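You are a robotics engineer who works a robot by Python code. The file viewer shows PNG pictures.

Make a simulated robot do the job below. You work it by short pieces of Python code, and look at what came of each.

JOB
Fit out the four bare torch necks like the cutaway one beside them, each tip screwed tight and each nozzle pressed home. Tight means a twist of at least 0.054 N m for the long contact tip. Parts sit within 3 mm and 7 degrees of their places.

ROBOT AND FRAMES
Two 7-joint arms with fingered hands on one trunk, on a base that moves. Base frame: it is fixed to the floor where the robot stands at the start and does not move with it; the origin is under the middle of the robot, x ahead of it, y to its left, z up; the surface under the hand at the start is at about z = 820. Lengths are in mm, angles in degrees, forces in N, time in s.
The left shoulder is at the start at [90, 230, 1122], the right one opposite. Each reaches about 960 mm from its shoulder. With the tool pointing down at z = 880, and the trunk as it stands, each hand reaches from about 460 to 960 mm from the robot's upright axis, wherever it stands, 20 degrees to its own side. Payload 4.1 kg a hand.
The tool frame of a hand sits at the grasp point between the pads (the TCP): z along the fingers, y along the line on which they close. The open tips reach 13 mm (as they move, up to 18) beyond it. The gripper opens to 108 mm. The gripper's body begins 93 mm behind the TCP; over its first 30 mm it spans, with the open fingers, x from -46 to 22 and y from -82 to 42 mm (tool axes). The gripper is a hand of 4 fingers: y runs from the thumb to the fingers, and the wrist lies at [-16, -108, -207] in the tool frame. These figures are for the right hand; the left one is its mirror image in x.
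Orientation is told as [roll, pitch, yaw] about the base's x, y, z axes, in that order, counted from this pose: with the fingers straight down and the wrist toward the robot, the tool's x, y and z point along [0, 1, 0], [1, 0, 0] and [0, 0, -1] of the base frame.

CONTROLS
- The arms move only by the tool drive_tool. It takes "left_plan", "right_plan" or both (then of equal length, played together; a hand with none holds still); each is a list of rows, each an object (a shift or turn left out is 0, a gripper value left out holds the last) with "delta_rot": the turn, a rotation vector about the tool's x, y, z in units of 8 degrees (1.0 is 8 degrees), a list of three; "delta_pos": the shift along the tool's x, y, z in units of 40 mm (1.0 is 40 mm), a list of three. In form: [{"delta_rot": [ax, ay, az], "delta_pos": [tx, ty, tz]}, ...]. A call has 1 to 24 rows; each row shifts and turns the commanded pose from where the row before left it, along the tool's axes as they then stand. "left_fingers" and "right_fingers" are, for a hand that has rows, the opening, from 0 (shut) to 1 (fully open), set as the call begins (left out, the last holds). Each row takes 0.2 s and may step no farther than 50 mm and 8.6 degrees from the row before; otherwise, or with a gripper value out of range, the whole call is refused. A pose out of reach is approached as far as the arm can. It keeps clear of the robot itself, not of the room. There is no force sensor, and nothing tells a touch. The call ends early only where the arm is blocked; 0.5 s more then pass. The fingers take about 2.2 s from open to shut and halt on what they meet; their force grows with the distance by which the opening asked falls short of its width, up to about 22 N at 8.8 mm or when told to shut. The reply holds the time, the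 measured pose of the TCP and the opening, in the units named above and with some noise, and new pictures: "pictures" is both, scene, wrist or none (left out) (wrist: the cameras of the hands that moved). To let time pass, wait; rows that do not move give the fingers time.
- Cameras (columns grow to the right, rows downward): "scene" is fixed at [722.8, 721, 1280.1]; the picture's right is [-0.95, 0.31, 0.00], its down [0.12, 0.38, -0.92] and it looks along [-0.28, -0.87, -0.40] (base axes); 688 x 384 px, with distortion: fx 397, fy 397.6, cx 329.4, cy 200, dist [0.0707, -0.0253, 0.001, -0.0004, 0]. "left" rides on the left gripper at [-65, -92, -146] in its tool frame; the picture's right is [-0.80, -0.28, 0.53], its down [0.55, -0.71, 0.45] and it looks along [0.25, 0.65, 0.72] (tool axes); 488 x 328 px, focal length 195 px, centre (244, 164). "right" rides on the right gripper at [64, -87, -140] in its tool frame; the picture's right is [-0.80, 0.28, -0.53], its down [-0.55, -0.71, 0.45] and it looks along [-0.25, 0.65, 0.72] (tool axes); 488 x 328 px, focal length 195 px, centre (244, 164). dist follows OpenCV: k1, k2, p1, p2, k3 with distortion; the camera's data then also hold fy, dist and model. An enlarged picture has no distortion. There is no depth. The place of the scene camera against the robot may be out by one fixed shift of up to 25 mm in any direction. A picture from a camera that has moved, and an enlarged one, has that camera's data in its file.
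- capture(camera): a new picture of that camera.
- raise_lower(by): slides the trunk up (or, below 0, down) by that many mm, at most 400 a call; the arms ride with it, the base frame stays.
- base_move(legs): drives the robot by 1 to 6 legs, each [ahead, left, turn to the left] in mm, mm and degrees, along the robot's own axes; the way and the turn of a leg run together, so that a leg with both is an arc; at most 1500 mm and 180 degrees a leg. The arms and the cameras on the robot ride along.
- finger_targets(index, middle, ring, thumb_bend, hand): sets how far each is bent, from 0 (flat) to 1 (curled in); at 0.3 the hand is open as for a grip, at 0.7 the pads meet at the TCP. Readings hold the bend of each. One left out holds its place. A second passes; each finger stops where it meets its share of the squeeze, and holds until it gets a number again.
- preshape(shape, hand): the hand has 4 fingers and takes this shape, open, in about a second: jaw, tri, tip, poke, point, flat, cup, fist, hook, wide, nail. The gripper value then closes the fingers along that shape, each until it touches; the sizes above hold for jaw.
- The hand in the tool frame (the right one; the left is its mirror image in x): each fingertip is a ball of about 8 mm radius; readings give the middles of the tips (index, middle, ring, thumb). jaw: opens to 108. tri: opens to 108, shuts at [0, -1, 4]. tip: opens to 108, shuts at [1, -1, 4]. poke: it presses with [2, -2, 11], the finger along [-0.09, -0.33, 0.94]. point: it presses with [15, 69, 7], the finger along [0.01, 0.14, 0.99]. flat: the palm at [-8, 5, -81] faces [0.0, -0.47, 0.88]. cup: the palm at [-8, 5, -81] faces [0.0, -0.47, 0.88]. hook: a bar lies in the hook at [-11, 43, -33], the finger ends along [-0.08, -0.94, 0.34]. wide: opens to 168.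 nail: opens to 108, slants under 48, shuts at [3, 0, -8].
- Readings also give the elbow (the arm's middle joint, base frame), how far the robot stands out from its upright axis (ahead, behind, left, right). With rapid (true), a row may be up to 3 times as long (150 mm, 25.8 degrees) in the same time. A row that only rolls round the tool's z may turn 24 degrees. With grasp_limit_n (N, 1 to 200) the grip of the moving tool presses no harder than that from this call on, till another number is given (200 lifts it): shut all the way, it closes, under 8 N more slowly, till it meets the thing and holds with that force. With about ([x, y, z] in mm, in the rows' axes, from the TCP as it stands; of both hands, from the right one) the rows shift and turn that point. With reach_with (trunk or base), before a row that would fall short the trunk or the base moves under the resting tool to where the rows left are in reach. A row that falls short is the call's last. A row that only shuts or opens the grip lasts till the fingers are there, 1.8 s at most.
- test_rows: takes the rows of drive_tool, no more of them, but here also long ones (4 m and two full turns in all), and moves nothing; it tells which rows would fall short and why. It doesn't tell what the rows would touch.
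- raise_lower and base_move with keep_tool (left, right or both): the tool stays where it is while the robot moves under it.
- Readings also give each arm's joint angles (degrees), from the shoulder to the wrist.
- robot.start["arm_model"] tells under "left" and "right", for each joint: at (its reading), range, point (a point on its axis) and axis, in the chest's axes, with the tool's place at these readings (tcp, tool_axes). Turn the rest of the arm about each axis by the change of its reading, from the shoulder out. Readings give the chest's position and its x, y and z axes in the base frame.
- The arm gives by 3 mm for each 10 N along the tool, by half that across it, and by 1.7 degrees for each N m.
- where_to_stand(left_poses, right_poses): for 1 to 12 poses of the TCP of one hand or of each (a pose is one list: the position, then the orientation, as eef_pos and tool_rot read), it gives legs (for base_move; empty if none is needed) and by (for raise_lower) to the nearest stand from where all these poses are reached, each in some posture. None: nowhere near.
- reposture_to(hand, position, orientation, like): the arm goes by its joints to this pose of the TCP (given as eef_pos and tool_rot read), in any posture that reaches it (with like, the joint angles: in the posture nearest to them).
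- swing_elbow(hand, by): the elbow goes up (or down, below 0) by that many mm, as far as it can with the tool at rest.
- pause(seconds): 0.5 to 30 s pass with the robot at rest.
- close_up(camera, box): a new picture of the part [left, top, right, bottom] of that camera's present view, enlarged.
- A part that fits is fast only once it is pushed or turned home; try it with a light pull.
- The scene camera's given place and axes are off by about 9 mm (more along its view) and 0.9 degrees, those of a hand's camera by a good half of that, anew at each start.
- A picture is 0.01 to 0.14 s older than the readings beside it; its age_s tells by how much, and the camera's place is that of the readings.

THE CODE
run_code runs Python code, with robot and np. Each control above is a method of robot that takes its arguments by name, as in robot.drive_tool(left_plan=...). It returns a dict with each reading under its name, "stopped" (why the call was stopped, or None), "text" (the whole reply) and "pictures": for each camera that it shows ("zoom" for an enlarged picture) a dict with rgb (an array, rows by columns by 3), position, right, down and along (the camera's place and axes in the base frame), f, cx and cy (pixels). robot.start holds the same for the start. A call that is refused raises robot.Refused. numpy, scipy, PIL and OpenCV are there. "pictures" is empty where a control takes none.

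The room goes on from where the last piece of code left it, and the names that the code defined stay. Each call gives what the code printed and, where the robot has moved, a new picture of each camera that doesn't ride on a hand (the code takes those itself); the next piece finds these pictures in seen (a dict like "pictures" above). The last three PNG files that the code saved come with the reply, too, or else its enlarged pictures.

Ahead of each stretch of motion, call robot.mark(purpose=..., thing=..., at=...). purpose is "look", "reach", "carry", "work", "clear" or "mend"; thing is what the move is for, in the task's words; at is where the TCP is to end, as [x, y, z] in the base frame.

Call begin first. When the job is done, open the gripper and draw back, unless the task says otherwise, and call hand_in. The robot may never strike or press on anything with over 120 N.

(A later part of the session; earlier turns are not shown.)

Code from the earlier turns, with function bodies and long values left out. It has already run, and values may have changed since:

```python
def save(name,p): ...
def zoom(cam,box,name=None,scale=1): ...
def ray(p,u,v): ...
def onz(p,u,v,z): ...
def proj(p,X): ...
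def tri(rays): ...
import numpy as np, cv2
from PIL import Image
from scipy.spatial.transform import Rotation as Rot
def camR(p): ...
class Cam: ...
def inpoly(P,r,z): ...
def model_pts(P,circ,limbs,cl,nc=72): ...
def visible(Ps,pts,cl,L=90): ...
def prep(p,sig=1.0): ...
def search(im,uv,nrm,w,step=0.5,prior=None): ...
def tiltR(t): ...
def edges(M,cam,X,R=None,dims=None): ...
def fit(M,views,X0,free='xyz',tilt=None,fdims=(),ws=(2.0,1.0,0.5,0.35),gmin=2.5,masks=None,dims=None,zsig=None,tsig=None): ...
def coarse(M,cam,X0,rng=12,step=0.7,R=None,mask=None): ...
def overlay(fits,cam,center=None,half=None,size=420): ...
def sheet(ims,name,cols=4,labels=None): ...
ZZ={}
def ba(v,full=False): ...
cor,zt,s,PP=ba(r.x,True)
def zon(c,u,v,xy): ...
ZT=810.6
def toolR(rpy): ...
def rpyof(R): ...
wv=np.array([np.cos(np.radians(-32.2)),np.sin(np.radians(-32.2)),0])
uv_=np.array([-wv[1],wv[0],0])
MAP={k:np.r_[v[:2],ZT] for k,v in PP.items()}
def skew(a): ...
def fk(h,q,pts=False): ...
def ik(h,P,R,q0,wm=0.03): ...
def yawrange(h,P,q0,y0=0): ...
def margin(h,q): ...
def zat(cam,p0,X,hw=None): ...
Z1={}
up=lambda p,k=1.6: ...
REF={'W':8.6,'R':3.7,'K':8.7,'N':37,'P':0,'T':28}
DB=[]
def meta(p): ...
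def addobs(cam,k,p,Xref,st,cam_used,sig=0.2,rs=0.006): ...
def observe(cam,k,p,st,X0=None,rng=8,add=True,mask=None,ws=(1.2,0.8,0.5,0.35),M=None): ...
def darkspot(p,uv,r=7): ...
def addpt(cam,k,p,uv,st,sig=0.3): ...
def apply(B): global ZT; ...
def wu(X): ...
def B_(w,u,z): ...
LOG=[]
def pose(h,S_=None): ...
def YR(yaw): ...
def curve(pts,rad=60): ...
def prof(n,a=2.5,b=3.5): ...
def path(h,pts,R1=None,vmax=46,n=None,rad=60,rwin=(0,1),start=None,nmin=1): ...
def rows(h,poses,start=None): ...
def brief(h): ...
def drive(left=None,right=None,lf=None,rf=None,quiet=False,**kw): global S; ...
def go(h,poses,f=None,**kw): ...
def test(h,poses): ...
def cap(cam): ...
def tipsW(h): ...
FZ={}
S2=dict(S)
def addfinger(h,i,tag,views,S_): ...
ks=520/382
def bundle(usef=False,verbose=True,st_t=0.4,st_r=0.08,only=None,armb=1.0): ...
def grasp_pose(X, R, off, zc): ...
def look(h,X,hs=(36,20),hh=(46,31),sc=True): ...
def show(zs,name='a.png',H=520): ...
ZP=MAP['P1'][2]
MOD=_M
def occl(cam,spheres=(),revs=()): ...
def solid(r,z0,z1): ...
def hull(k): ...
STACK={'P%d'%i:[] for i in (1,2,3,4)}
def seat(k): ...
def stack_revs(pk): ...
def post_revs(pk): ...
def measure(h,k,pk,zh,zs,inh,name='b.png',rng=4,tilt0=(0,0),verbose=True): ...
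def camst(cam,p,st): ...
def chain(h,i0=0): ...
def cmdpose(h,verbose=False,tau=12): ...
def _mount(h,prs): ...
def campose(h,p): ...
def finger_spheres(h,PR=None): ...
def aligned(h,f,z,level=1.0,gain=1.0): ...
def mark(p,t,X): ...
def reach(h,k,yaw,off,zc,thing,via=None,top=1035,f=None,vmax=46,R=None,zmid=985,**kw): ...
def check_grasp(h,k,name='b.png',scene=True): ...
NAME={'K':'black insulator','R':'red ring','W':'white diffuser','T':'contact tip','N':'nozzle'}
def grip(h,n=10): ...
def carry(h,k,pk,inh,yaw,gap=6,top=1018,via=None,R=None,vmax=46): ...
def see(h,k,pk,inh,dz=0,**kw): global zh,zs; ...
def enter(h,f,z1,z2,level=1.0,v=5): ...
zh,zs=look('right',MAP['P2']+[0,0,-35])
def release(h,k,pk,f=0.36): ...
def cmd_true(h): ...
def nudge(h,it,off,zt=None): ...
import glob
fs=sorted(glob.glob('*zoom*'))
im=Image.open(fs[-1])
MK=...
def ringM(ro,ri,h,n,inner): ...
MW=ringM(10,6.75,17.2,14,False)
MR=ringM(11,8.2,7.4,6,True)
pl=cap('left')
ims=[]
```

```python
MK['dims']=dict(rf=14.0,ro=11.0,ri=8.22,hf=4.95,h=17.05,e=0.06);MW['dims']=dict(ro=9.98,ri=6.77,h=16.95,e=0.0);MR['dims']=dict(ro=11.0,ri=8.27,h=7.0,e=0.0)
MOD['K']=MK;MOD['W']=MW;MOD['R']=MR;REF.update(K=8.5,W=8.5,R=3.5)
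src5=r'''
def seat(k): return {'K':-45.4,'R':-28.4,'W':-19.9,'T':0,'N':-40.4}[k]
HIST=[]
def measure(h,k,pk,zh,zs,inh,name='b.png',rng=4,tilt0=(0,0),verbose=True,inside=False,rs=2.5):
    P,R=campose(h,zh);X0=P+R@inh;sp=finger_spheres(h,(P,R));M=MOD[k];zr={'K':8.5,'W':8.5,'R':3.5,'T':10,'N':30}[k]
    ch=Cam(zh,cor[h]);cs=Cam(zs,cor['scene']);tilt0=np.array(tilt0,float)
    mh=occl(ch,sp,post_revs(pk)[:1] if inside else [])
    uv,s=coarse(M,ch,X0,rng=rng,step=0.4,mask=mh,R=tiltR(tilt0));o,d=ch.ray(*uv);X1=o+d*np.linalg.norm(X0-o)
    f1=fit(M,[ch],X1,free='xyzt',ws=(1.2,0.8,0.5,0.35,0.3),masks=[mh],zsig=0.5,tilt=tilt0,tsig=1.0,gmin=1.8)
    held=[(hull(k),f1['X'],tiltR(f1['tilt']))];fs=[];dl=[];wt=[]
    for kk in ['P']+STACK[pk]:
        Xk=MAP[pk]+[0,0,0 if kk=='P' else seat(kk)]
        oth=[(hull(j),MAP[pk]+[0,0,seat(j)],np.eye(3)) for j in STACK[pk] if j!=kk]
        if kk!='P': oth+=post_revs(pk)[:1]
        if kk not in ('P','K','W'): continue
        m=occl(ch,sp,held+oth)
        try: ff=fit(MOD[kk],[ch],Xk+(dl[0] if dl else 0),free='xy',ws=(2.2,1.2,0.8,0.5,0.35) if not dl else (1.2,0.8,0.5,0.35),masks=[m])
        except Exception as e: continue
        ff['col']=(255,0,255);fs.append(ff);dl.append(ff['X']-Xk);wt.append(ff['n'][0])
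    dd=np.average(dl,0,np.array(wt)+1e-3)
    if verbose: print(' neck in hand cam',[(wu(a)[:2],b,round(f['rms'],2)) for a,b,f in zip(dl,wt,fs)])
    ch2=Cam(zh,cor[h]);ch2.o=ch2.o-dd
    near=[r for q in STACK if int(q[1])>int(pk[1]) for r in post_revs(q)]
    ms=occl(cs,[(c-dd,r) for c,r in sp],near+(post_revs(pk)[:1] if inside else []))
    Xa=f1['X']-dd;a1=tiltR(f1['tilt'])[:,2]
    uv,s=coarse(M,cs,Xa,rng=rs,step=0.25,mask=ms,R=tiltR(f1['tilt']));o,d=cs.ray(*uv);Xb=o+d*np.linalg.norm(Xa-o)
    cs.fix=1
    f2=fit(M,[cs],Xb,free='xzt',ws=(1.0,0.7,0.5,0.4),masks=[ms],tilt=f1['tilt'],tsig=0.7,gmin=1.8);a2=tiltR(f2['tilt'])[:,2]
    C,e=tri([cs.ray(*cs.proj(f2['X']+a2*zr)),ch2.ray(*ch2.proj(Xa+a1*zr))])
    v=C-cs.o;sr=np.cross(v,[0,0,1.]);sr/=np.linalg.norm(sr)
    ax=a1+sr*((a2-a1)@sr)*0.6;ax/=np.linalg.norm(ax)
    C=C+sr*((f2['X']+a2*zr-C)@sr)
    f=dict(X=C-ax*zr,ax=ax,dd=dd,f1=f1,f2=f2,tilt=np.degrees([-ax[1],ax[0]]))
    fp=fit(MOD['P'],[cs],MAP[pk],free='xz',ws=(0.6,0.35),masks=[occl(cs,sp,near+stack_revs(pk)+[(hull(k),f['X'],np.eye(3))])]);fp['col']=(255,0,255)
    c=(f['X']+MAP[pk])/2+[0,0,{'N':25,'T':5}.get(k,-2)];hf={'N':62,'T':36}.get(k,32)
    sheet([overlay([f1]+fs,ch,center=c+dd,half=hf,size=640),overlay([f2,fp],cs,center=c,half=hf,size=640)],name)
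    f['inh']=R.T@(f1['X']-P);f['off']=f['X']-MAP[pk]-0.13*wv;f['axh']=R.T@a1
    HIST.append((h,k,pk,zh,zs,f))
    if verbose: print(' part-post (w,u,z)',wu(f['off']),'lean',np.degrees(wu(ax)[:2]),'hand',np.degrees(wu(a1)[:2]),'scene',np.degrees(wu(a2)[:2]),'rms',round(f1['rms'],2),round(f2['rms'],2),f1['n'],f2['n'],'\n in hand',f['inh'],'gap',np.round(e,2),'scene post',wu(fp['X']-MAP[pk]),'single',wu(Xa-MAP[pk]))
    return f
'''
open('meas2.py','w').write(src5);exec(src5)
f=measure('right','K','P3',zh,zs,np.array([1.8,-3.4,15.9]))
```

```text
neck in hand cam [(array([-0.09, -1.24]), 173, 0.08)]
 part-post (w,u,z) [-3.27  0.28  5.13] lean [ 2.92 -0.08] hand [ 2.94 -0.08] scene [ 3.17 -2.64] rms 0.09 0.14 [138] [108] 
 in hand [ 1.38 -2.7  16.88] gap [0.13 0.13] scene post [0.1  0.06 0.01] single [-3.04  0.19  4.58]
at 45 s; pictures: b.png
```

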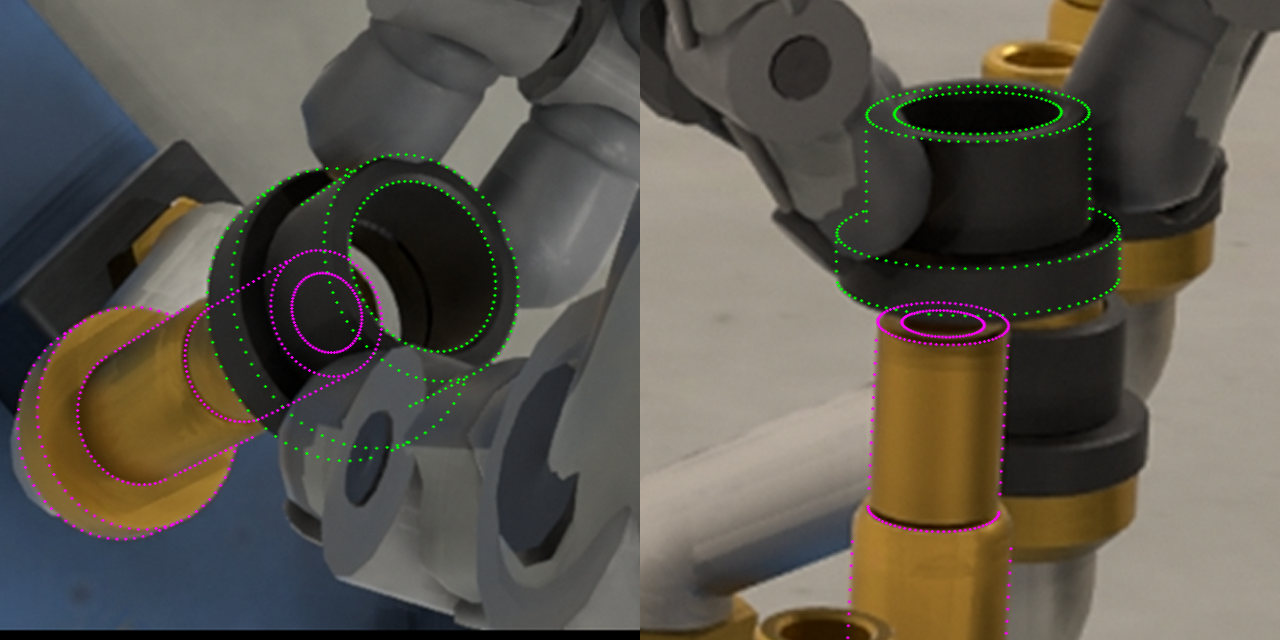

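```python
enter('right',f,2,-45.2,v=8)
zh,zs=look('right',MAP['P3']+[0,0,-35]);show([zh,zs])
```

```text
right t=47.7 wu=[308.93  63.96 943.  ] rot=[-1.0, -2.6, 20.1] width=13.9 tips=[[10.3, 12.4, 4.4], [-9.8, 10.5, 3.1], [-26.6, -4.3, -71.8], [-1.2, -18.9, 2.3]] q=[20, 14, -59, 114, -6, -84, 48]  err [-0.83 -0.64 -0.5 ]
at 48 s; pictures: scene, a.png
```

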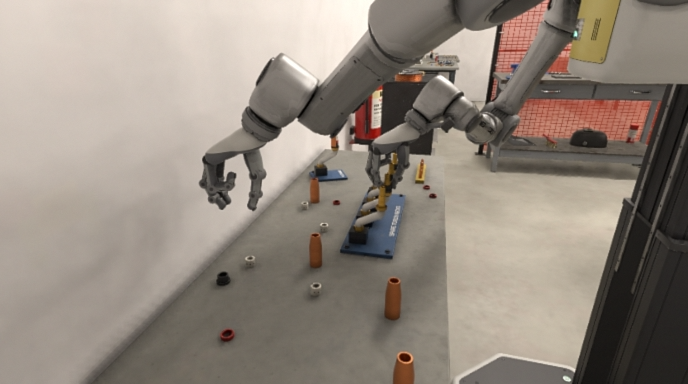

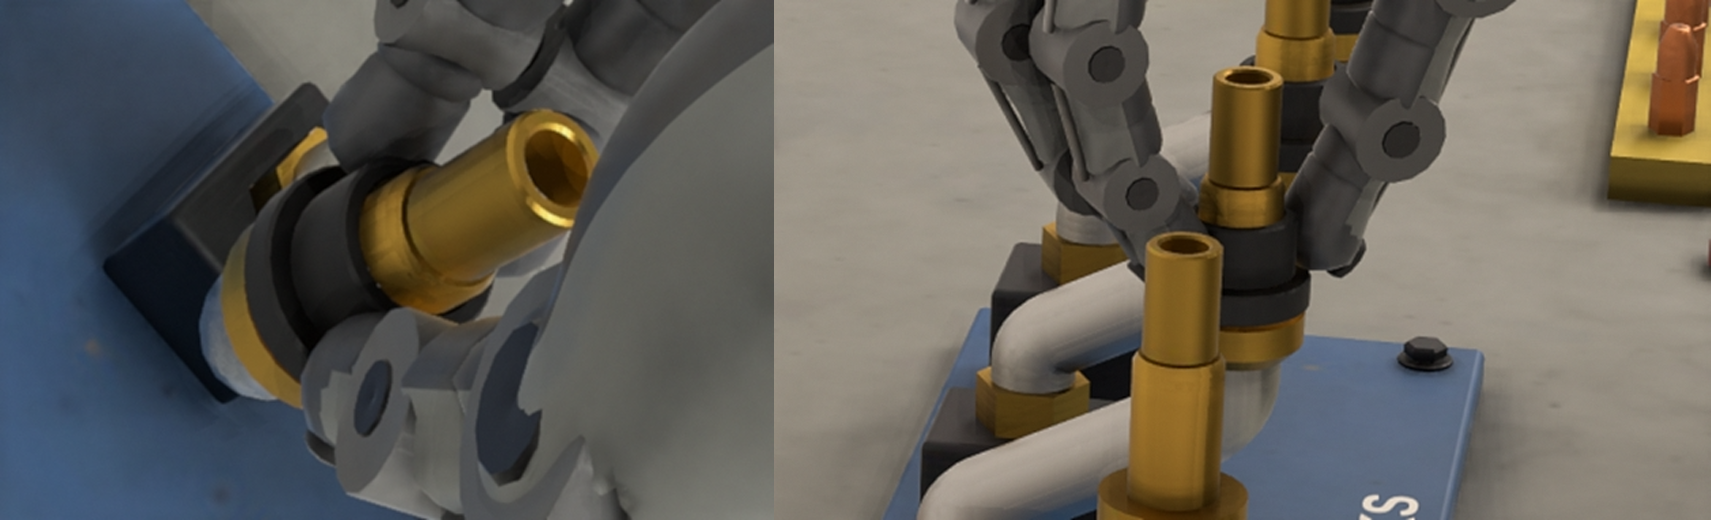

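```python
P,R=pose('right',S2);c=Cam(FZ['right','scene'],cor['scene'])
def onx(u,v,x):
    o,d=c.ray((u-774)/ks,(v-520)/ks);o=R.T@(o-P);d=R.T@d;return o+d*(x-o[0])/d[0]
for n,(u,v,x) in dict(iDIP=(1116,833,18),iPIP=(1096,731,19),mPIP=(1041,716,-1),rPIP=(1143,686,-19),rDIP=(1251,672,-19),tDIP=(1401,790,8),tMP=(1436,665,10),iback=(1062,720,12),mback=(1005,705,-8),knuck=(1104,540,12),thenar=(1476,650,0)).items(): print(n,onx(u,v,x))
src6=r'''
def hand_spheres(h,op=1.0,shape='tri'):
    """op=1: opening 0.36, op=0: closed on a ring"""
    s=[];k=12*(1-op)
    def seg(a,b,r,n=4):
        for t in np.linspace(0,1,n): s.append((np.array(a)*(1-t)+np.array(b)*t,r))
    for x in (9.5,-10):
        seg((x,27-k,4),(x,37-k*.8,-8),9,3);seg((x,37-k*.8,-8),(x,43-k*.5,-35),10);seg((x,43-k*.5,-35),(x,28,-85),12,5)
    seg((-29,25,-80),(-29,33,-38),11);seg((-28,33,-38),(-27,0,-42),10);seg((-27,0,-42),(-27,-8,-61),9,2)
    seg((-1,-28+k,3),(-2,-38+k*.8,-14),10,3);seg((-2,-38+k*.8,-14),(-3,-45+k*.4,-48),12);seg((-3,-45,-48),(-3,-35,-95),20)
    seg((-36,18,-90),(-36,-40,-130),16);seg((8,18,-90),(4,-40,-130),16);seg((-14,-40,-130),(-16,-75,-165),30,3)
    s.append((np.array([-16,-108,-207.]),52));s.append((np.array([64,-87,-140.]),25))
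    C=np.array([a for a,r in s],float);r=np.array([r for a,r in s],float)
    if h=='left': C[:,0]*=-1
    return C,r
LOOSE={k for k in MAP if k[0] in 'KRWNT'}
def obstacles(skip=()):
    O=[]
    for k in LOOSE:
        if k in skip: continue
        r,hh={'K':(14,17),'R':(11,7),'W':(10,17),'N':(14,72),'T':(6,40)}[k[0]];O.append((k,MAP[k][:2],r,ZT,ZT+hh))
    for pk in STACK:
        if pk not in skip: O.append((pk,MAP[pk][:2],14 if 'N' in STACK[pk] else 10,ZP-52,ZP+(32 if ('N' in STACK[pk] or 'T' in STACK[pk]) else 0)))
        for dw,z,r in ((0,ZP-53,10),(20,ZP-66,10),(40,ZP-76,10),(60,ZP-85,10),(66,ZP-112,28)): O.append((pk+'n',(MAP[pk]+dw*wv)[:2],r,ZT,z))
    O.append(('cut',B_(530,-303,0)[:2],15,ZT,ZP+33));O.append(('cutb',B_(575,-275,0)[:2],45,ZT,ZT+75))
    return O
def clearance(h,poses,skip=(),op=1.0,start=None,sub=3):
    C,r=hand_spheres(h,op);O=obstacles(skip);out={}
    P0,R0_=start or poses[0]
    for P1,R1 in poses:
        for t in np.linspace(0,1,sub+1)[1:]:
            P=P0*(1-t)+P1*t;R=R0_@Rot.from_rotvec(Rot.from_matrix(R0_.T@R1).as_rotvec()*t).as_matrix();W=P+C@R.T
            for k,xy,ro,z0,z1 in O:
                dr=np.maximum(np.linalg.norm(W[:,:2]-xy,axis=1)-ro,0);dz=np.maximum(np.maximum(W[:,2]-z1,z0-W[:,2]),0);d=np.hypot(dr,dz)-r;i=np.argmin(d)
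                if d[i]<out.get(k,(1e9,))[0]: out[k]=(round(float(d[i]),1),int(i))
            d=654-W@wv-r;i=np.argmin(d)
            if d[i]<out.get('wall',(1e9,))[0]: out['wall']=(round(float(d[i]),1),int(i))
        P0,R0_=P1,R1
    return sorted(out.items(),key=lambda a:a[1][0])[:4]
'''
exec(src6);LOOSE-={'K1','K2','K4'}
def scan(h,k,yaws,zc=9):
    for y in yaws:
        Rg=YR(y);g=grasp_pose(MAP[k],Rg,(0,-2),ZT+zc);print(k,y,clearance(h,[(g+[0,0,d],Rg) for d in (90,60,30,0)],skip=(k,)))
scan('right','R1',(20,50,65,80,95));scan('right','R3',(0,20,50));scan('right','R4',(0,20,50));scan('right','W1',(0,20,40,60,80),11);scan('right','W2',(0,20,40,60),11);scan('left','K3',(-30,-15,0,15,30,45),12)
```

```text
iDIP [ 18.    34.78 -11.2 ]
iPIP [ 19.    40.56 -38.35]
mPIP [ -1.    53.24 -36.83]
rPIP [-19.    25.72 -39.69]
rDIP [-19.    -2.21 -43.22]
tDIP [  8.   -38.84 -19.13]
tMP [ 10.   -45.96 -52.47]
iback [ 12.    48.73 -39.34]
mback [ -8.    62.13 -37.88]
knuck [ 12.    39.11 -85.73]
thenar [  0.   -57.42 -53.66]
R1 20 [('N1', (-3.9, 19)), ('P1n', (19.3, 41)), ('P2', (24.1, 57)), ('P1', (36.5, 56))]
R1 50 [('N1', (-1.3, 27)), ('P1', (24.1, 57)), ('P1n', (26.0, 41)), ('W1', (37.7, 16))]
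R1 65 [('N1', (7.1, 26)), ('P1', (29.9, 57)), ('P1n', (34.3, 41)), ('W1', (40.3, 15))]
R1 80 [('N1', (14.6, 30)), ('W1', (43.8, 27)), ('P1n', (44.3, 41)), ('P1', (50.3, 57))]
R1 95 [('N1', (16.4, 31)), ('P2n', (40.7, 7)), ('W1', (47.4, 27)), ('P1n', (54.9, 41))]
R3 0 [('T1', (21.8, 27)), ('R4', (50.3, 34)), ('T2', (63.9, 27)), ('T3', (107.3, 27))]
R3 20 [('T1', (28.8, 31)), ('R4', (48.3, 0)), ('T2', (70.2, 31)), ('P1', (110.6, 7))]
R3 50 [('R4', (32.9, 1)), ('T1', (35.1, 31)), ('T2', (65.5, 41)), ('T3', (103.6, 41))]
R4 0 [('R3', (40.6, 12)), ('P1', (73.5, 7)), ('P1n', (73.5, 7)), ('T1', (89.5, 27))]
R4 20 [('R3', (49.7, 31)), ('P1', (68.8, 7)), ('P1n', (68.8, 7)), ('T1', (100.0, 31))]
R4 50 [('R3', (40.4, 37)), ('P1', (68.9, 19)), ('P1n', (68.9, 19)), ('T1', (98.1, 41))]
W1 0 [('N1', (8.6, 33)), ('R1', (51.3, 37)), ('wall', (52.1, 7)), ('P2n', (85.3, 41))]
W1 20 [('N1', (11.6, 33)), ('R1', (44.8, 37)), ('wall', (51.4, 19)), ('P2n', (88.6, 41))]
W1 40 [('N1', (-1.2, 41)), ('R1', (44.1, 37)), ('wall', (52.6, 27)), ('P2n', (84.6, 57))]
W1 60 [('N1', (-14.5, 41)), ('R1', (49.3, 37)), ('wall', (51.9, 45)), ('P2n', (92.6, 57))]
W1 80 [('N1', (-17.2, 41)), ('wall', (54.1, 45)), ('R1', (59.0, 37)), ('W2', (99.9, 7))]
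W2 0 [('P3n', (17.6, 41)), ('P4n', (23.4, 41)), ('P3', (30.2, 56)), ('P4', (31.5, 57))]
W2 20 [('P3n', (13.2, 41)), ('P4', (15.0, 57)), ('P3', (32.4, 56)), ('P4n', (35.4, 41))]
W2 40 [('P3n', (15.2, 41)), ('P3', (21.9, 57)), ('P4', (32.8, 57)), ('P4n', (49.1, 41))]
W2 60 [('P3', (15.8, 57)), ('P3n', (23.4, 41)), ('P4n', (53.9, 0)), ('P4', (67.2, 57))]
K3 -30 [('wall', (6.2, 19)), ('W3', (47.5, 0)), ('N2', (103.2, 57)), ('R2', (109.3, 41))]
K3 -15 [('wall', (4.1, 19)), ('W3', (55.5, 0)), ('N2', (90.7, 57)), ('R2', (116.2, 41))]
K3 0 [('wall', (5.2, 19)), ('W3', (51.2, 34)), ('N2', (88.0, 57)), ('R2', (125.2, 41))]
K3 15 [('wall', (4.3, 7)), ('W3', (43.0, 37)), ('N2', (95.6, 57)), ('W4', (128.4, 41))]
K3 30 [('wall', (6.5, 7)), ('W3', (34.1, 37)), ('N2', (111.9, 57)), ('R2', (126.8, 30))]
K3 45 [('wall', (11.7, 7)), ('W3', (26.4, 37)), ('N2', (116.4, 56)), ('R2', (117.9, 27))]
at 48 s; pictures: none, as the robot has not moved
```

```python
src6=src6.replace("for x in (9.5,-10):\n        seg((x,27-k,4),(x,37-k*.8,-8),9,3);seg((x,37-k*.8,-8),(x,43-k*.5,-35),10);seg((x,43-k*.5,-35),(x,28,-85),12,5)","for x,a,b in ((9.5,35,41),(-10,42,53)):\n        seg((x,27-k,4),(x,a-k*.8,-10),9,3);seg((x,a-k*.8,-10),(x,b-k*.5,-37),10);seg((x,b-k*.5,-37),(x,30,-85),10.5,5)").replace("LOOSE={k for k in MAP if k[0] in 'KRWNT'}\n","")
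exec(src6)
scan('right','R1',(75,85,95));scan('left','K3',(0,30,45,60,75),12)
def approach(h,k,yaw,off,zc,hover=32,via=None,top=1035,f=None,zmid=985,R=None,skip=(),dry=False,**kw):
    P,R0_=cmdpose(h);Rg=YR(yaw) if R is None else R;g=grasp_pose(MAP[k],Rg,off,zc)
    pts=[np.r_[P[:2],top]] if top else []
    pts+=(via or [np.r_[g[:2],zmid]])+[g+[0,0,hover]]
    pp=path(h,pts,Rg,rad=45,rwin=(0.15 if top else 0,0.85))
    cl=clearance(h,pp+[(g,Rg)],skip=(k,)+tuple(skip),start=(P,R0_));t=test(h,pp+[(g,Rg)]).split('\n')[0] if len(pp)<24 else 'long'
    print('clear',cl,t,len(pp))
    if dry or cl[0][1][0]<3 or 'every row' not in t: print('NOT RUN');return False
    mark('reach',NAME[k[0]],g);go(h,pp,f=f,**kw);return True
def locate(h,k,name='b.png',rng=6):
    hh={'N':(70,47)}.get(k[0],(46,31))
    global zh,zs
    zh,zs=look(h,MAP[k]+[0,0,{'N':36}.get(k[0],8)],hh=hh,hs=(57,32) if (k[0]=='N' or MAP[k]@uv_>200) else (36,20))
    P,R=campose(h,zh);c=Cam(zh,cor[h]);mk=occl(c,finger_spheres(h,(P,R)))
    f1=observe(h,k,zh,'%s_%d'%(h,len(LOG)),rng=rng,add=True,mask=mk);HIST.append((h,k,None,zh,zs,f1))
    it=R.T@(f1['X']-P);X2=c.onz(*c.proj(f1['X']),MAP[k][2])
    print('part in tool',it,'on plane',R.T@(X2-P),'rms',round(f1['rms'],2),f1['n'],'vs map',wu(f1['X']-MAP[k]))
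    o=overlay([f1],c,half={'N':55}.get(k[0],36),size=520)
    Image.fromarray(np.hstack([o,cv2.resize(zs['rgb'],None,fx=520/382,fy=520/382,interpolation=cv2.INTER_CUBIC)[:520]])).save(name)
    return 0.6*it+0.4*R.T@(X2-P)
def descend(h,it,off,zt,vmax=14):
    P,R=cmdpose(h);d=np.array([it[0]-off[0],it[1]-off[1],it[2]-zt]);g=P+R@d
    go(h,path(h,[P+R@[d[0],d[1],d[2]*0.45],g],R,vmax=vmax,rad=8))
release('right','K','P3')
if approach('right','R1',85,(0.3,-2),ZT+9,skip=('P3',)): it=locate('right','R1')
```

```text
R1 75 [('N1', (13.6, 30)), ('P1n', (40.8, 41)), ('W1', (41.6, 15)), ('P1', (42.5, 57))]
R1 85 [('N1', (15.8, 31)), ('W1', (44.5, 27)), ('P1n', (47.8, 41)), ('P2n', (49.3, 3))]
R1 95 [('N1', (16.4, 31)), ('P2n', (42.4, 5)), ('W1', (47.4, 27)), ('P1n', (54.9, 41))]
K3 0 [('wall', (-3.3, 19)), ('W3', (51.2, 34)), ('N2', (88.0, 57)), ('R2', (125.2, 41))]
K3 30 [('wall', (9.1, 19)), ('W3', (34.1, 37)), ('N2', (111.9, 57)), ('R2', (126.8, 30))]
K3 45 [('wall', (14.6, 7)), ('W3', (26.4, 37)), ('N2', (116.4, 56)), ('R2', (117.9, 27))]
K3 60 [('W3', (21.2, 37)), ('wall', (22.0, 7)), ('R2', (111.1, 27)), ('N2', (121.4, 56))]
K3 75 [('wall', (-2.6, 57)), ('W3', (19.7, 37)), ('R2', (107.5, 27)), ('N2', (129.5, 41))]
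right t=49.1 wu=[310.4  63.7 943.5] rot=[-1.0, -2.6, 20.1] width=38.2 tips=[[9.5, 26.4, 4.0], [-9.6, 26.7, 4.2], [-27.1, -7.2, -60.9], [-2.7, -27.9, 2.7]] q=[20, 14, -59, 114, -6, -84, 48]  err [ 0.79 -0.79  0.04]
clear [('N1', (15.5, 31)), ('P3n', (17.8, 34)), ('W1', (44.3, 27)), ('P2', (44.9, 34))] every row is in reach 14
right t=52.4 wu=[466.78 -66.96 866.5 ] rot=[0.1, -0.2, 85.1] width=38.2 tips=[[9.5, 26.4, 4.0], [-10.2, 26.7, 5.0], [-27.7, -7.9, -60.4], [-1.3, -26.3, 2.7]] q=[42, 29, -49, 75, 79, -60, -52]  err [1.22 0.59 0.17]
part in tool [-1.31 -3.01 46.19] on plane [-0.71 -3.79 44.47] rms 0.06 [187] vs map [ 1.42  0.79 -1.72]
at 52 s; pictures: scene, b.png
```

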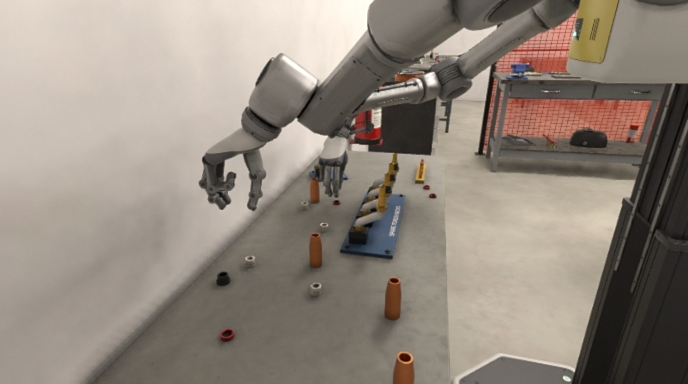

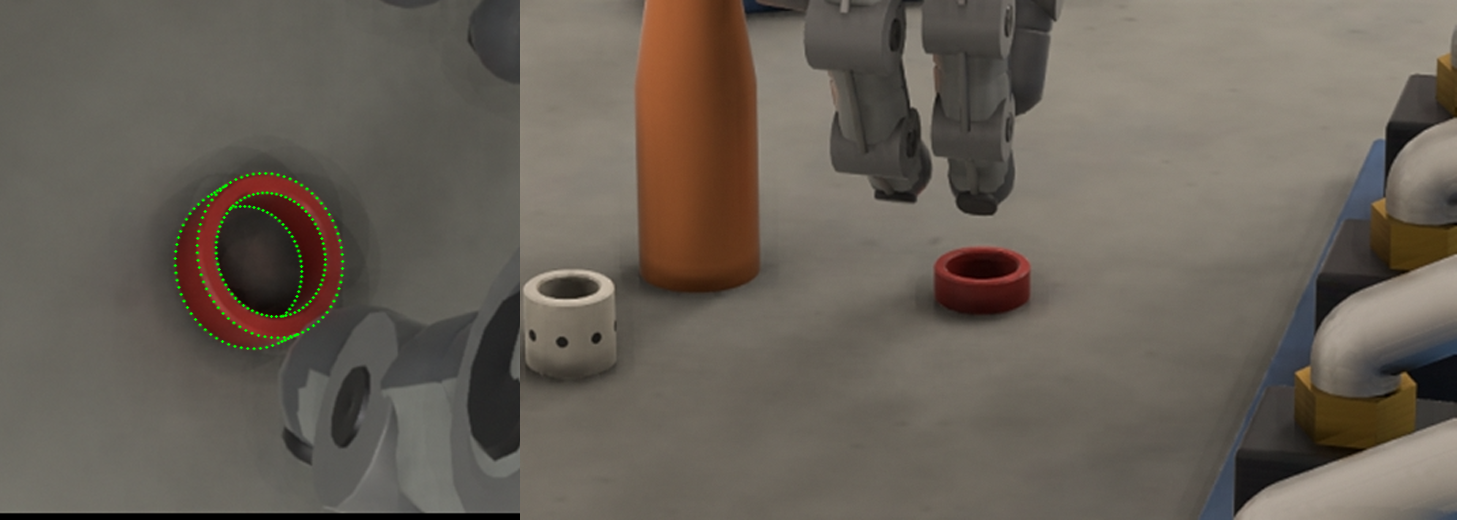

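```python
it=np.array([-0.9,-3.5,45.0])
descend('right',it,(0.3,-2),13.0)
it=locate('right','R1',name='a.png')
```

```text
right t=53.7 wu=[466.43 -69.79 833.8 ] rot=[0.1, -0.2, 85.1] width=38.2 tips=[[9.5, 26.4, 4.0], [-10.2, 26.7, 5.0], [-27.7, -7.9, -60.4], [-1.3, -26.3, 2.7]] q=[42, 27, -49, 69, 80, -58, -57]  err [-0.32 -0.73 -0.54]
part in tool [-0.57  0.1  13.3 ] on plane [-0.28 -0.29 12.59] rms 0.06 [217] vs map [ 0.44  1.52 -0.71]
at 54 s; pictures: scene, a.png
```

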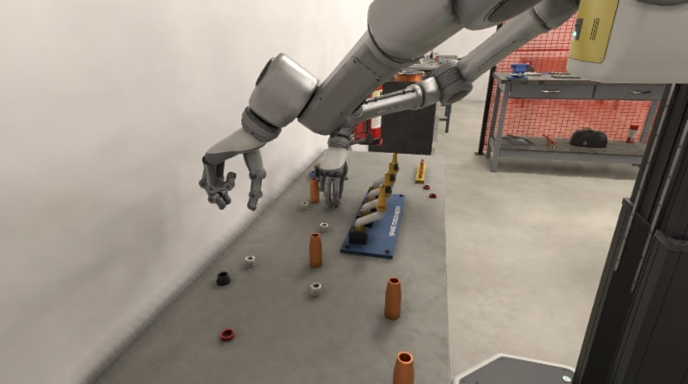

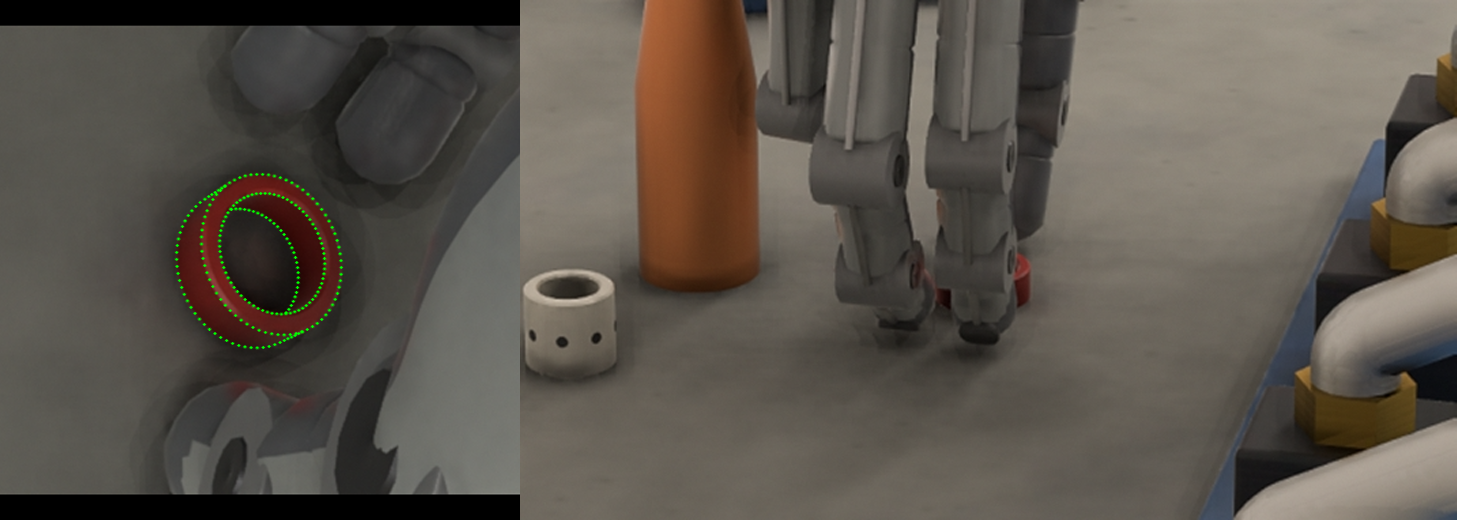

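```python
grip('right',7)
zh,zs=look('right',MAP['R1']+[0,0,6]);show([zh,zs])
```

```text
right t=55.2 wu=[466.73 -69.71 834.1 ] rot=[0.0, -0.2, 85.1] width=15.7 tips=[[9.1, 14.2, 3.9], [-8.6, 11.5, 3.9], [-26.5, -6.5, -60.8], [-0.1, -17.5, 3.1]] q=[42, 27, -49, 69, 80, -58, -57]  err [ 0.04 -0.58 -0.17]
at 55 s; pictures: scene, a.png
```

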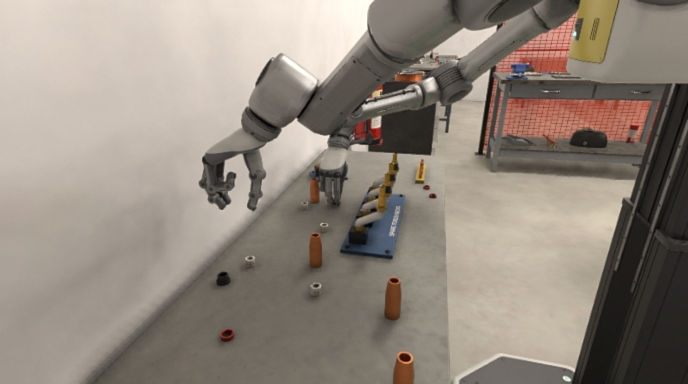

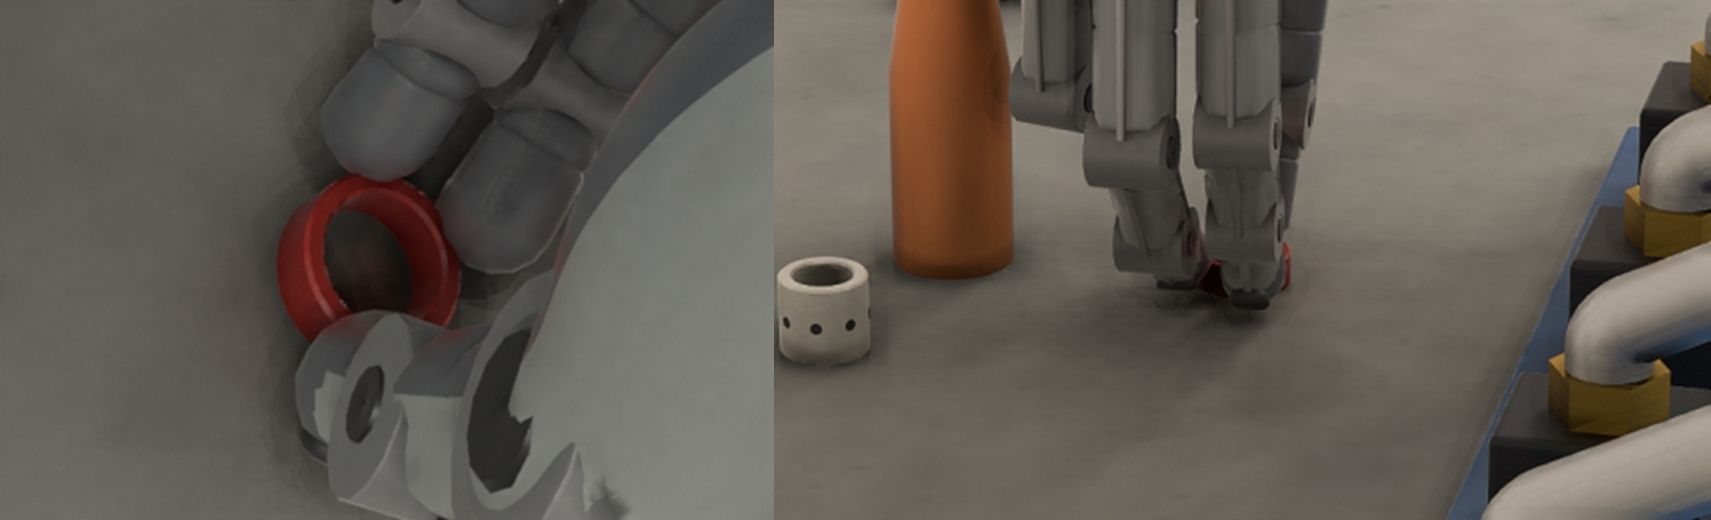

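```python
def inhand(h,k,inh,name='a.png',rng=4):
    global zh
    P,R=cmdpose(h);p=cap(h);Pc,Rc=campose(h,p);zh=zat(h,p,Pc+Rc@np.array(inh)+[0,0,{'N':30,'T':10}.get(k,4)],hw={'N':(70,47)}.get(k,(46,31)))
    c=Cam(zh,cor[h]);mk=occl(c,finger_spheres(h,(Pc,Rc)));X0=Pc+Rc@np.array(inh);M=MOD[k]
    uv,s=coarse(M,c,X0,rng=rng,step=0.4,mask=mk);o,d=c.ray(*uv)
    f1=fit(M,[c],o+d*np.linalg.norm(X0-o),free='xyzt',ws=(1.2,0.8,0.5,0.35,0.3),masks=[mk],zsig=0.5,tsig=2,gmin=1.8)
    it=Rc.T@(f1['X']-Pc);ax=Rc.T@tiltR(f1['tilt'])[:,2]
    print('in hand',it,'lean in tool x,y',np.degrees(ax[:2]),'rms',round(f1['rms'],2),f1['n'],f1['nvis'])
    sheet([overlay([f1],c,half={'N':55}.get(k,30),size=520)],name);return it,ax
P,R=cmdpose('right');mark('carry','red ring onto the third torch neck',MAP['P3']+[0,0,-15])
go('right',path('right',[P+[0,0,24]],R,vmax=8))
inh,axh=inhand('right','R',[0,-1.5,13])
```

```text
right t=56.5 wu=[467.32 -69.7  856.9 ] rot=[0.0, -0.2, 85.1] width=9.9 tips=[[9.2, 11.5, 4.9], [-8.8, 6.7, 3.3], [-26.8, -6.9, -67.4], [-0.6, -11.6, 2.2]] q=[42, 29, -49, 74, 79, -60, -54]  err [ 0.63 -0.51 -1.35]
in hand [ 2.16 -3.08 16.23] lean in tool x,y [ -9.11 -12.76] rms 0.11 [105] [222]
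at 57 s; pictures: scene, a.png
```

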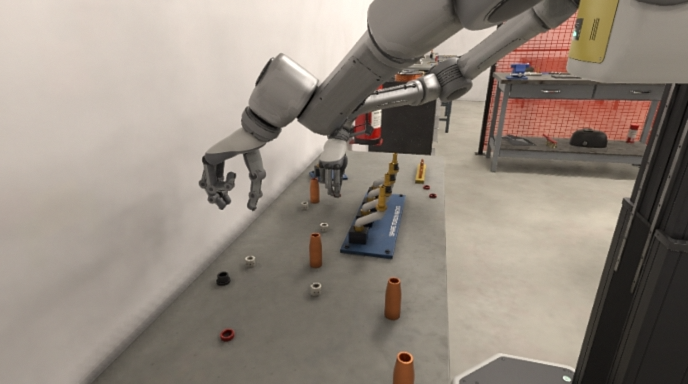

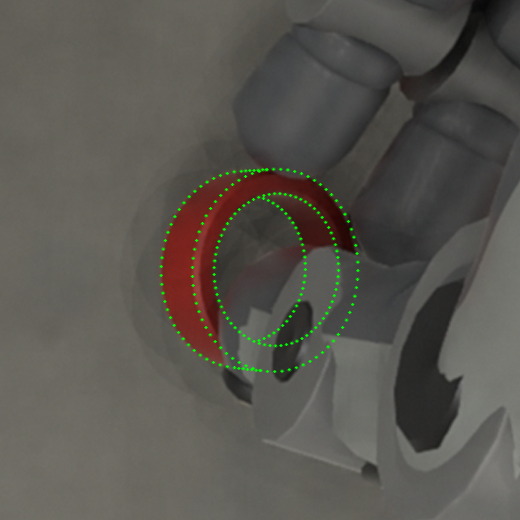

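```python
zh,zs=look('right',MAP['R1']+[0,0,15],hh=(60,40));show([zh,zs])
```

```text
at 57 s; pictures: a.png
```

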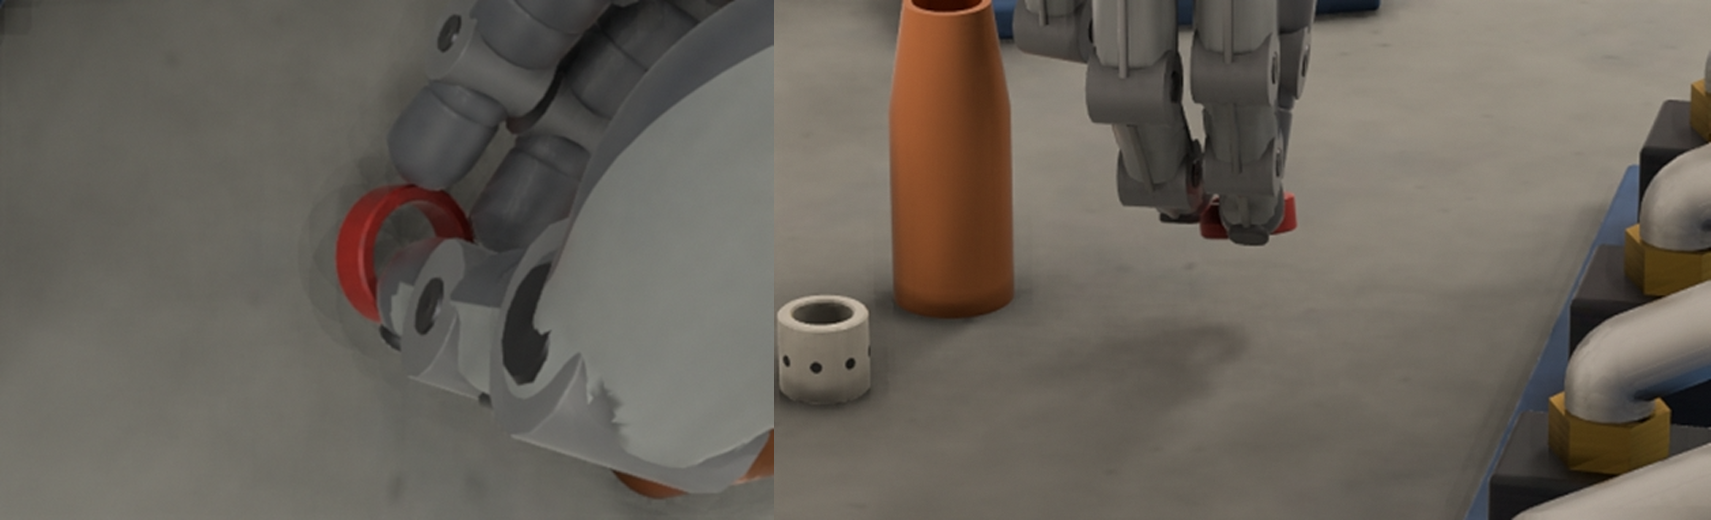

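```python
P,R=cmdpose('right');mark('mend','red ring that tilted in the fingers',P-[0,0,19])
go('right',path('right',[P-[0,0,19.5]],R,vmax=7))
go('right',[cmdpose('right')],f=0.36)
P,R=cmdpose('right');go('right',path('right',[P+[0,0,18]],R,vmax=12))
S=robot.preshape(shape='nail',hand='right');print(brief('right'),S['right_bend'])
it=locate('right','R1')
```

```text
right t=58.0 wu=[465.32 -67.65 839.3 ] rot=[0.0, -0.2, 85.1] width=9.9 tips=[[9.2, 11.5, 4.9], [-8.8, 6.7, 3.3], [-26.8, -6.9, -67.4], [-0.6, -11.6, 2.2]] q=[42, 27, -49, 70, 79, -59, -56]  err [-1.45  1.56  0.65]
right t=59.0 wu=[466.32 -69.62 836.9 ] rot=[0.0, -0.2, 85.1] width=38.4 tips=[[9.2, 26.0, 4.5], [-9.0, 26.4, 4.2], [-26.7, -7.5, -59.3], [-2.4, -27.4, 3.3]] q=[42, 27, -49, 70, 79, -59, -56]  err [-0.34 -0.5  -1.81]
right t=59.7 wu=[465.25 -71.11 856.2 ] rot=[0.0, -0.2, 85.1] width=38.4 tips=[[9.2, 26.0, 4.5], [-9.0, 26.4, 4.2], [-26.7, -7.5, -59.3], [-1.8, -26.6, 2.8]] q=[42, 29, -48, 74, 79, -60, -54]  err [-1.37 -1.96 -0.41]
right t=60.6 wu=[466.62 -70.85 856.1 ] rot=[0.0, -0.2, 85.1] width=104.8 tips=[[2.3, 60.7, 2.9], [-10.3, -3.9, -48.9], [-26.7, -7.5, -59.3], [-6.5, -59.9, 2.4]] q=[42, 29, -48, 74, 79, -60, -54]  [0.3, 0.92, 0.95, 0.31]
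part in tool [ 2.86 -1.31 35.5 ] on plane [ 3.43 -2.11 33.85] rms 0.05 [212] vs map [-2.38  0.01 -1.65]
at 61 s; pictures: scene, b.png
```

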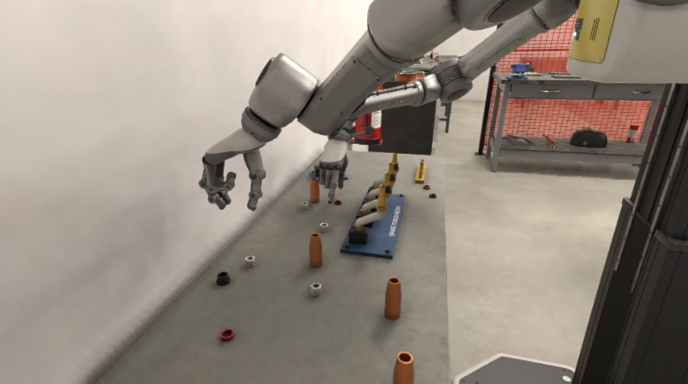

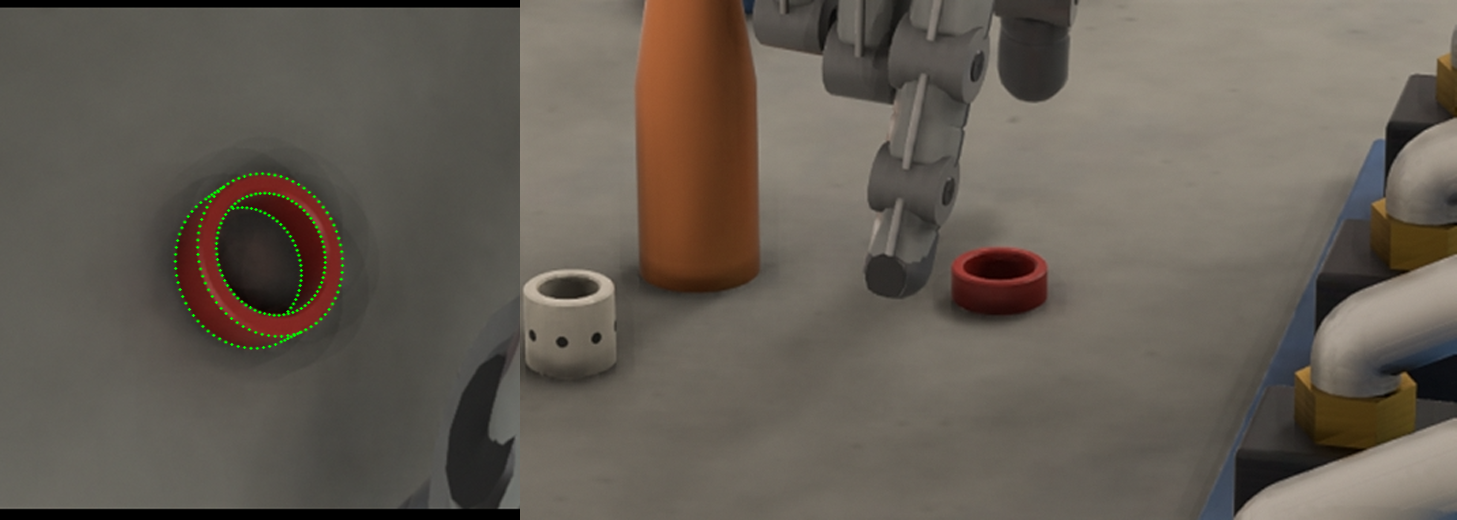

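```python
MAP['R1']=HIST[-1][5]['cam'].onz(*HIST[-1][5]['cam'].proj(HIST[-1][5]['X']),ZT);DB[:]=[o for o in DB if not(o['key']=='R1' and o is DB[-1])]
P,R=cmdpose('right');mark('reach','red ring',P-[0,0,30])
go('right',path('right',[P+R@[it[0]-2,it[1],8]],R,n=7),f=0.30)
print(S['right_bend'])
it=locate('right','R1');DB.pop();show([zh,zs])
```

```text
right t=64.0 wu=[464.66 -70.54 846.8 ] rot=[0.0, -0.2, 85.1] width=32.3 tips=[[0.9, 23.3, -7.5], [-9.6, -4.4, -50.5], [-26.7, -7.5, -59.3], [-1.4, -25.3, -8.9]] q=[41, 28, -48, 72, 79, -59, -55]  err [-0.69  0.25 -1.75]
[0.66, 0.93, 0.95, 0.29]
part in tool [ 2.44  0.05 27.29] on plane [ 2.02  0.65 28.48] rms 0.06 [211] vs map [0.19 1.9  1.18]
at 64 s; pictures: scene, b.png, a.png
```

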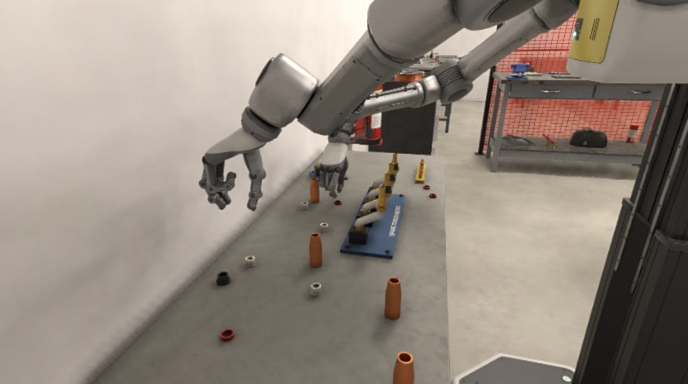

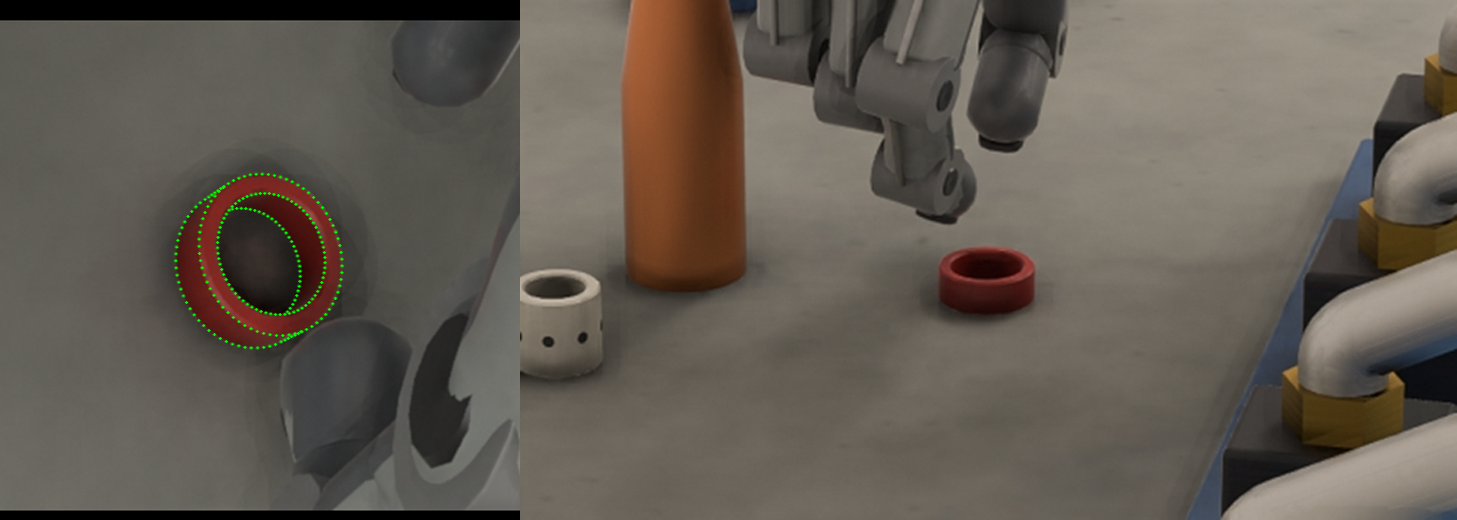

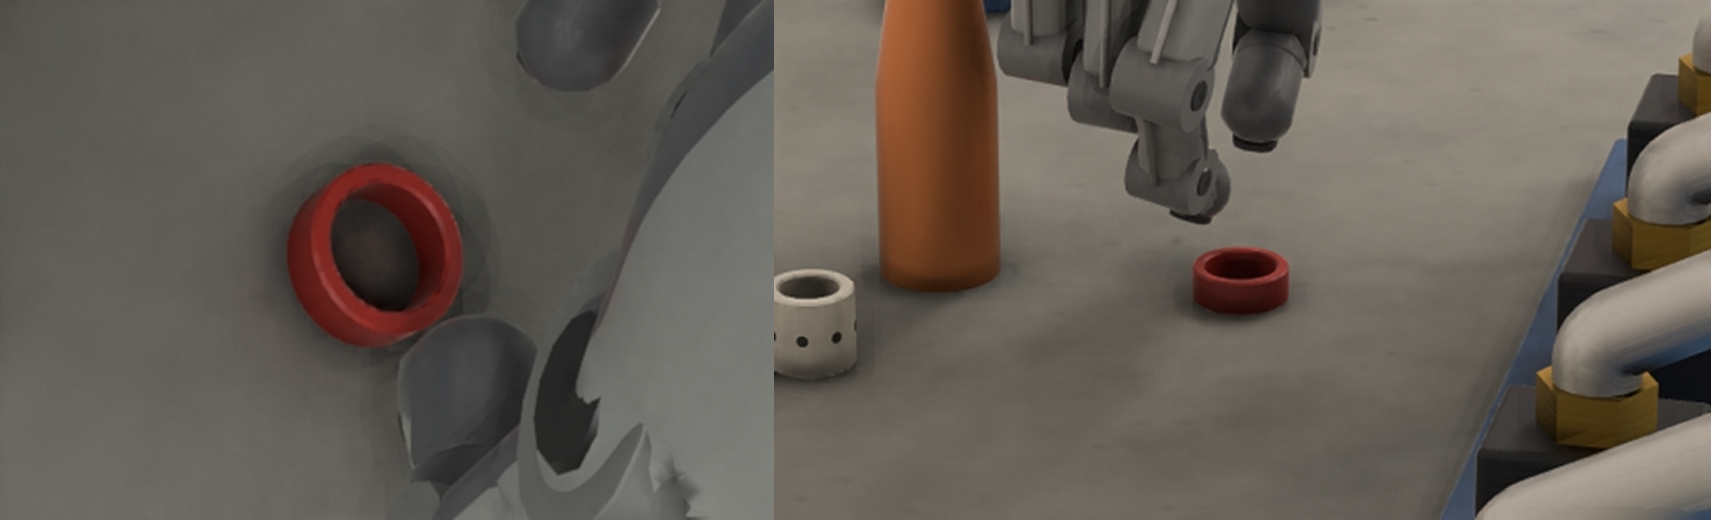

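```python
descend('right',np.array([2.25,0.3,27.3]),(0.7,-0.8),0.0,vmax=10)
it=locate('right','R1');DB.pop();show([zh,zs],'c.png')
grip('right',5)
zh,zs=look('right',MAP['R1']+[0,0,6]);show([zh,zs])
```

```text
right t=65.5 wu=[464.81 -68.91 822.9 ] rot=[0.1, -0.2, 85.1] width=32.3 tips=[[0.9, 23.3, -7.5], [-9.6, -4.4, -50.5], [-27.1, -8.4, -59.0], [-1.4, -25.3, -8.9]] q=[41, 26, -49, 67, 80, -58, -59]  err [1.   0.56 1.76]
part in tool [ 1.96 -1.9   1.11] on plane [ 2.6  -2.78 -0.41] rms 0.06 [210] vs map [-0.05  2.33 -1.51]
right t=67.0 wu=[464.93 -68.72 823.4 ] rot=[0.0, -0.2, 85.1] width=16.8 tips=[[1.7, 16.0, -8.4], [-9.0, -4.0, -57.0], [-26.4, -6.2, -65.9], [-0.1, -15.4, -8.5]] q=[41, 26, -49, 67, 80, -58, -59]  err [1.03 0.69 2.16]
at 67 s; pictures: scene, b.png, c.png, a.png
```

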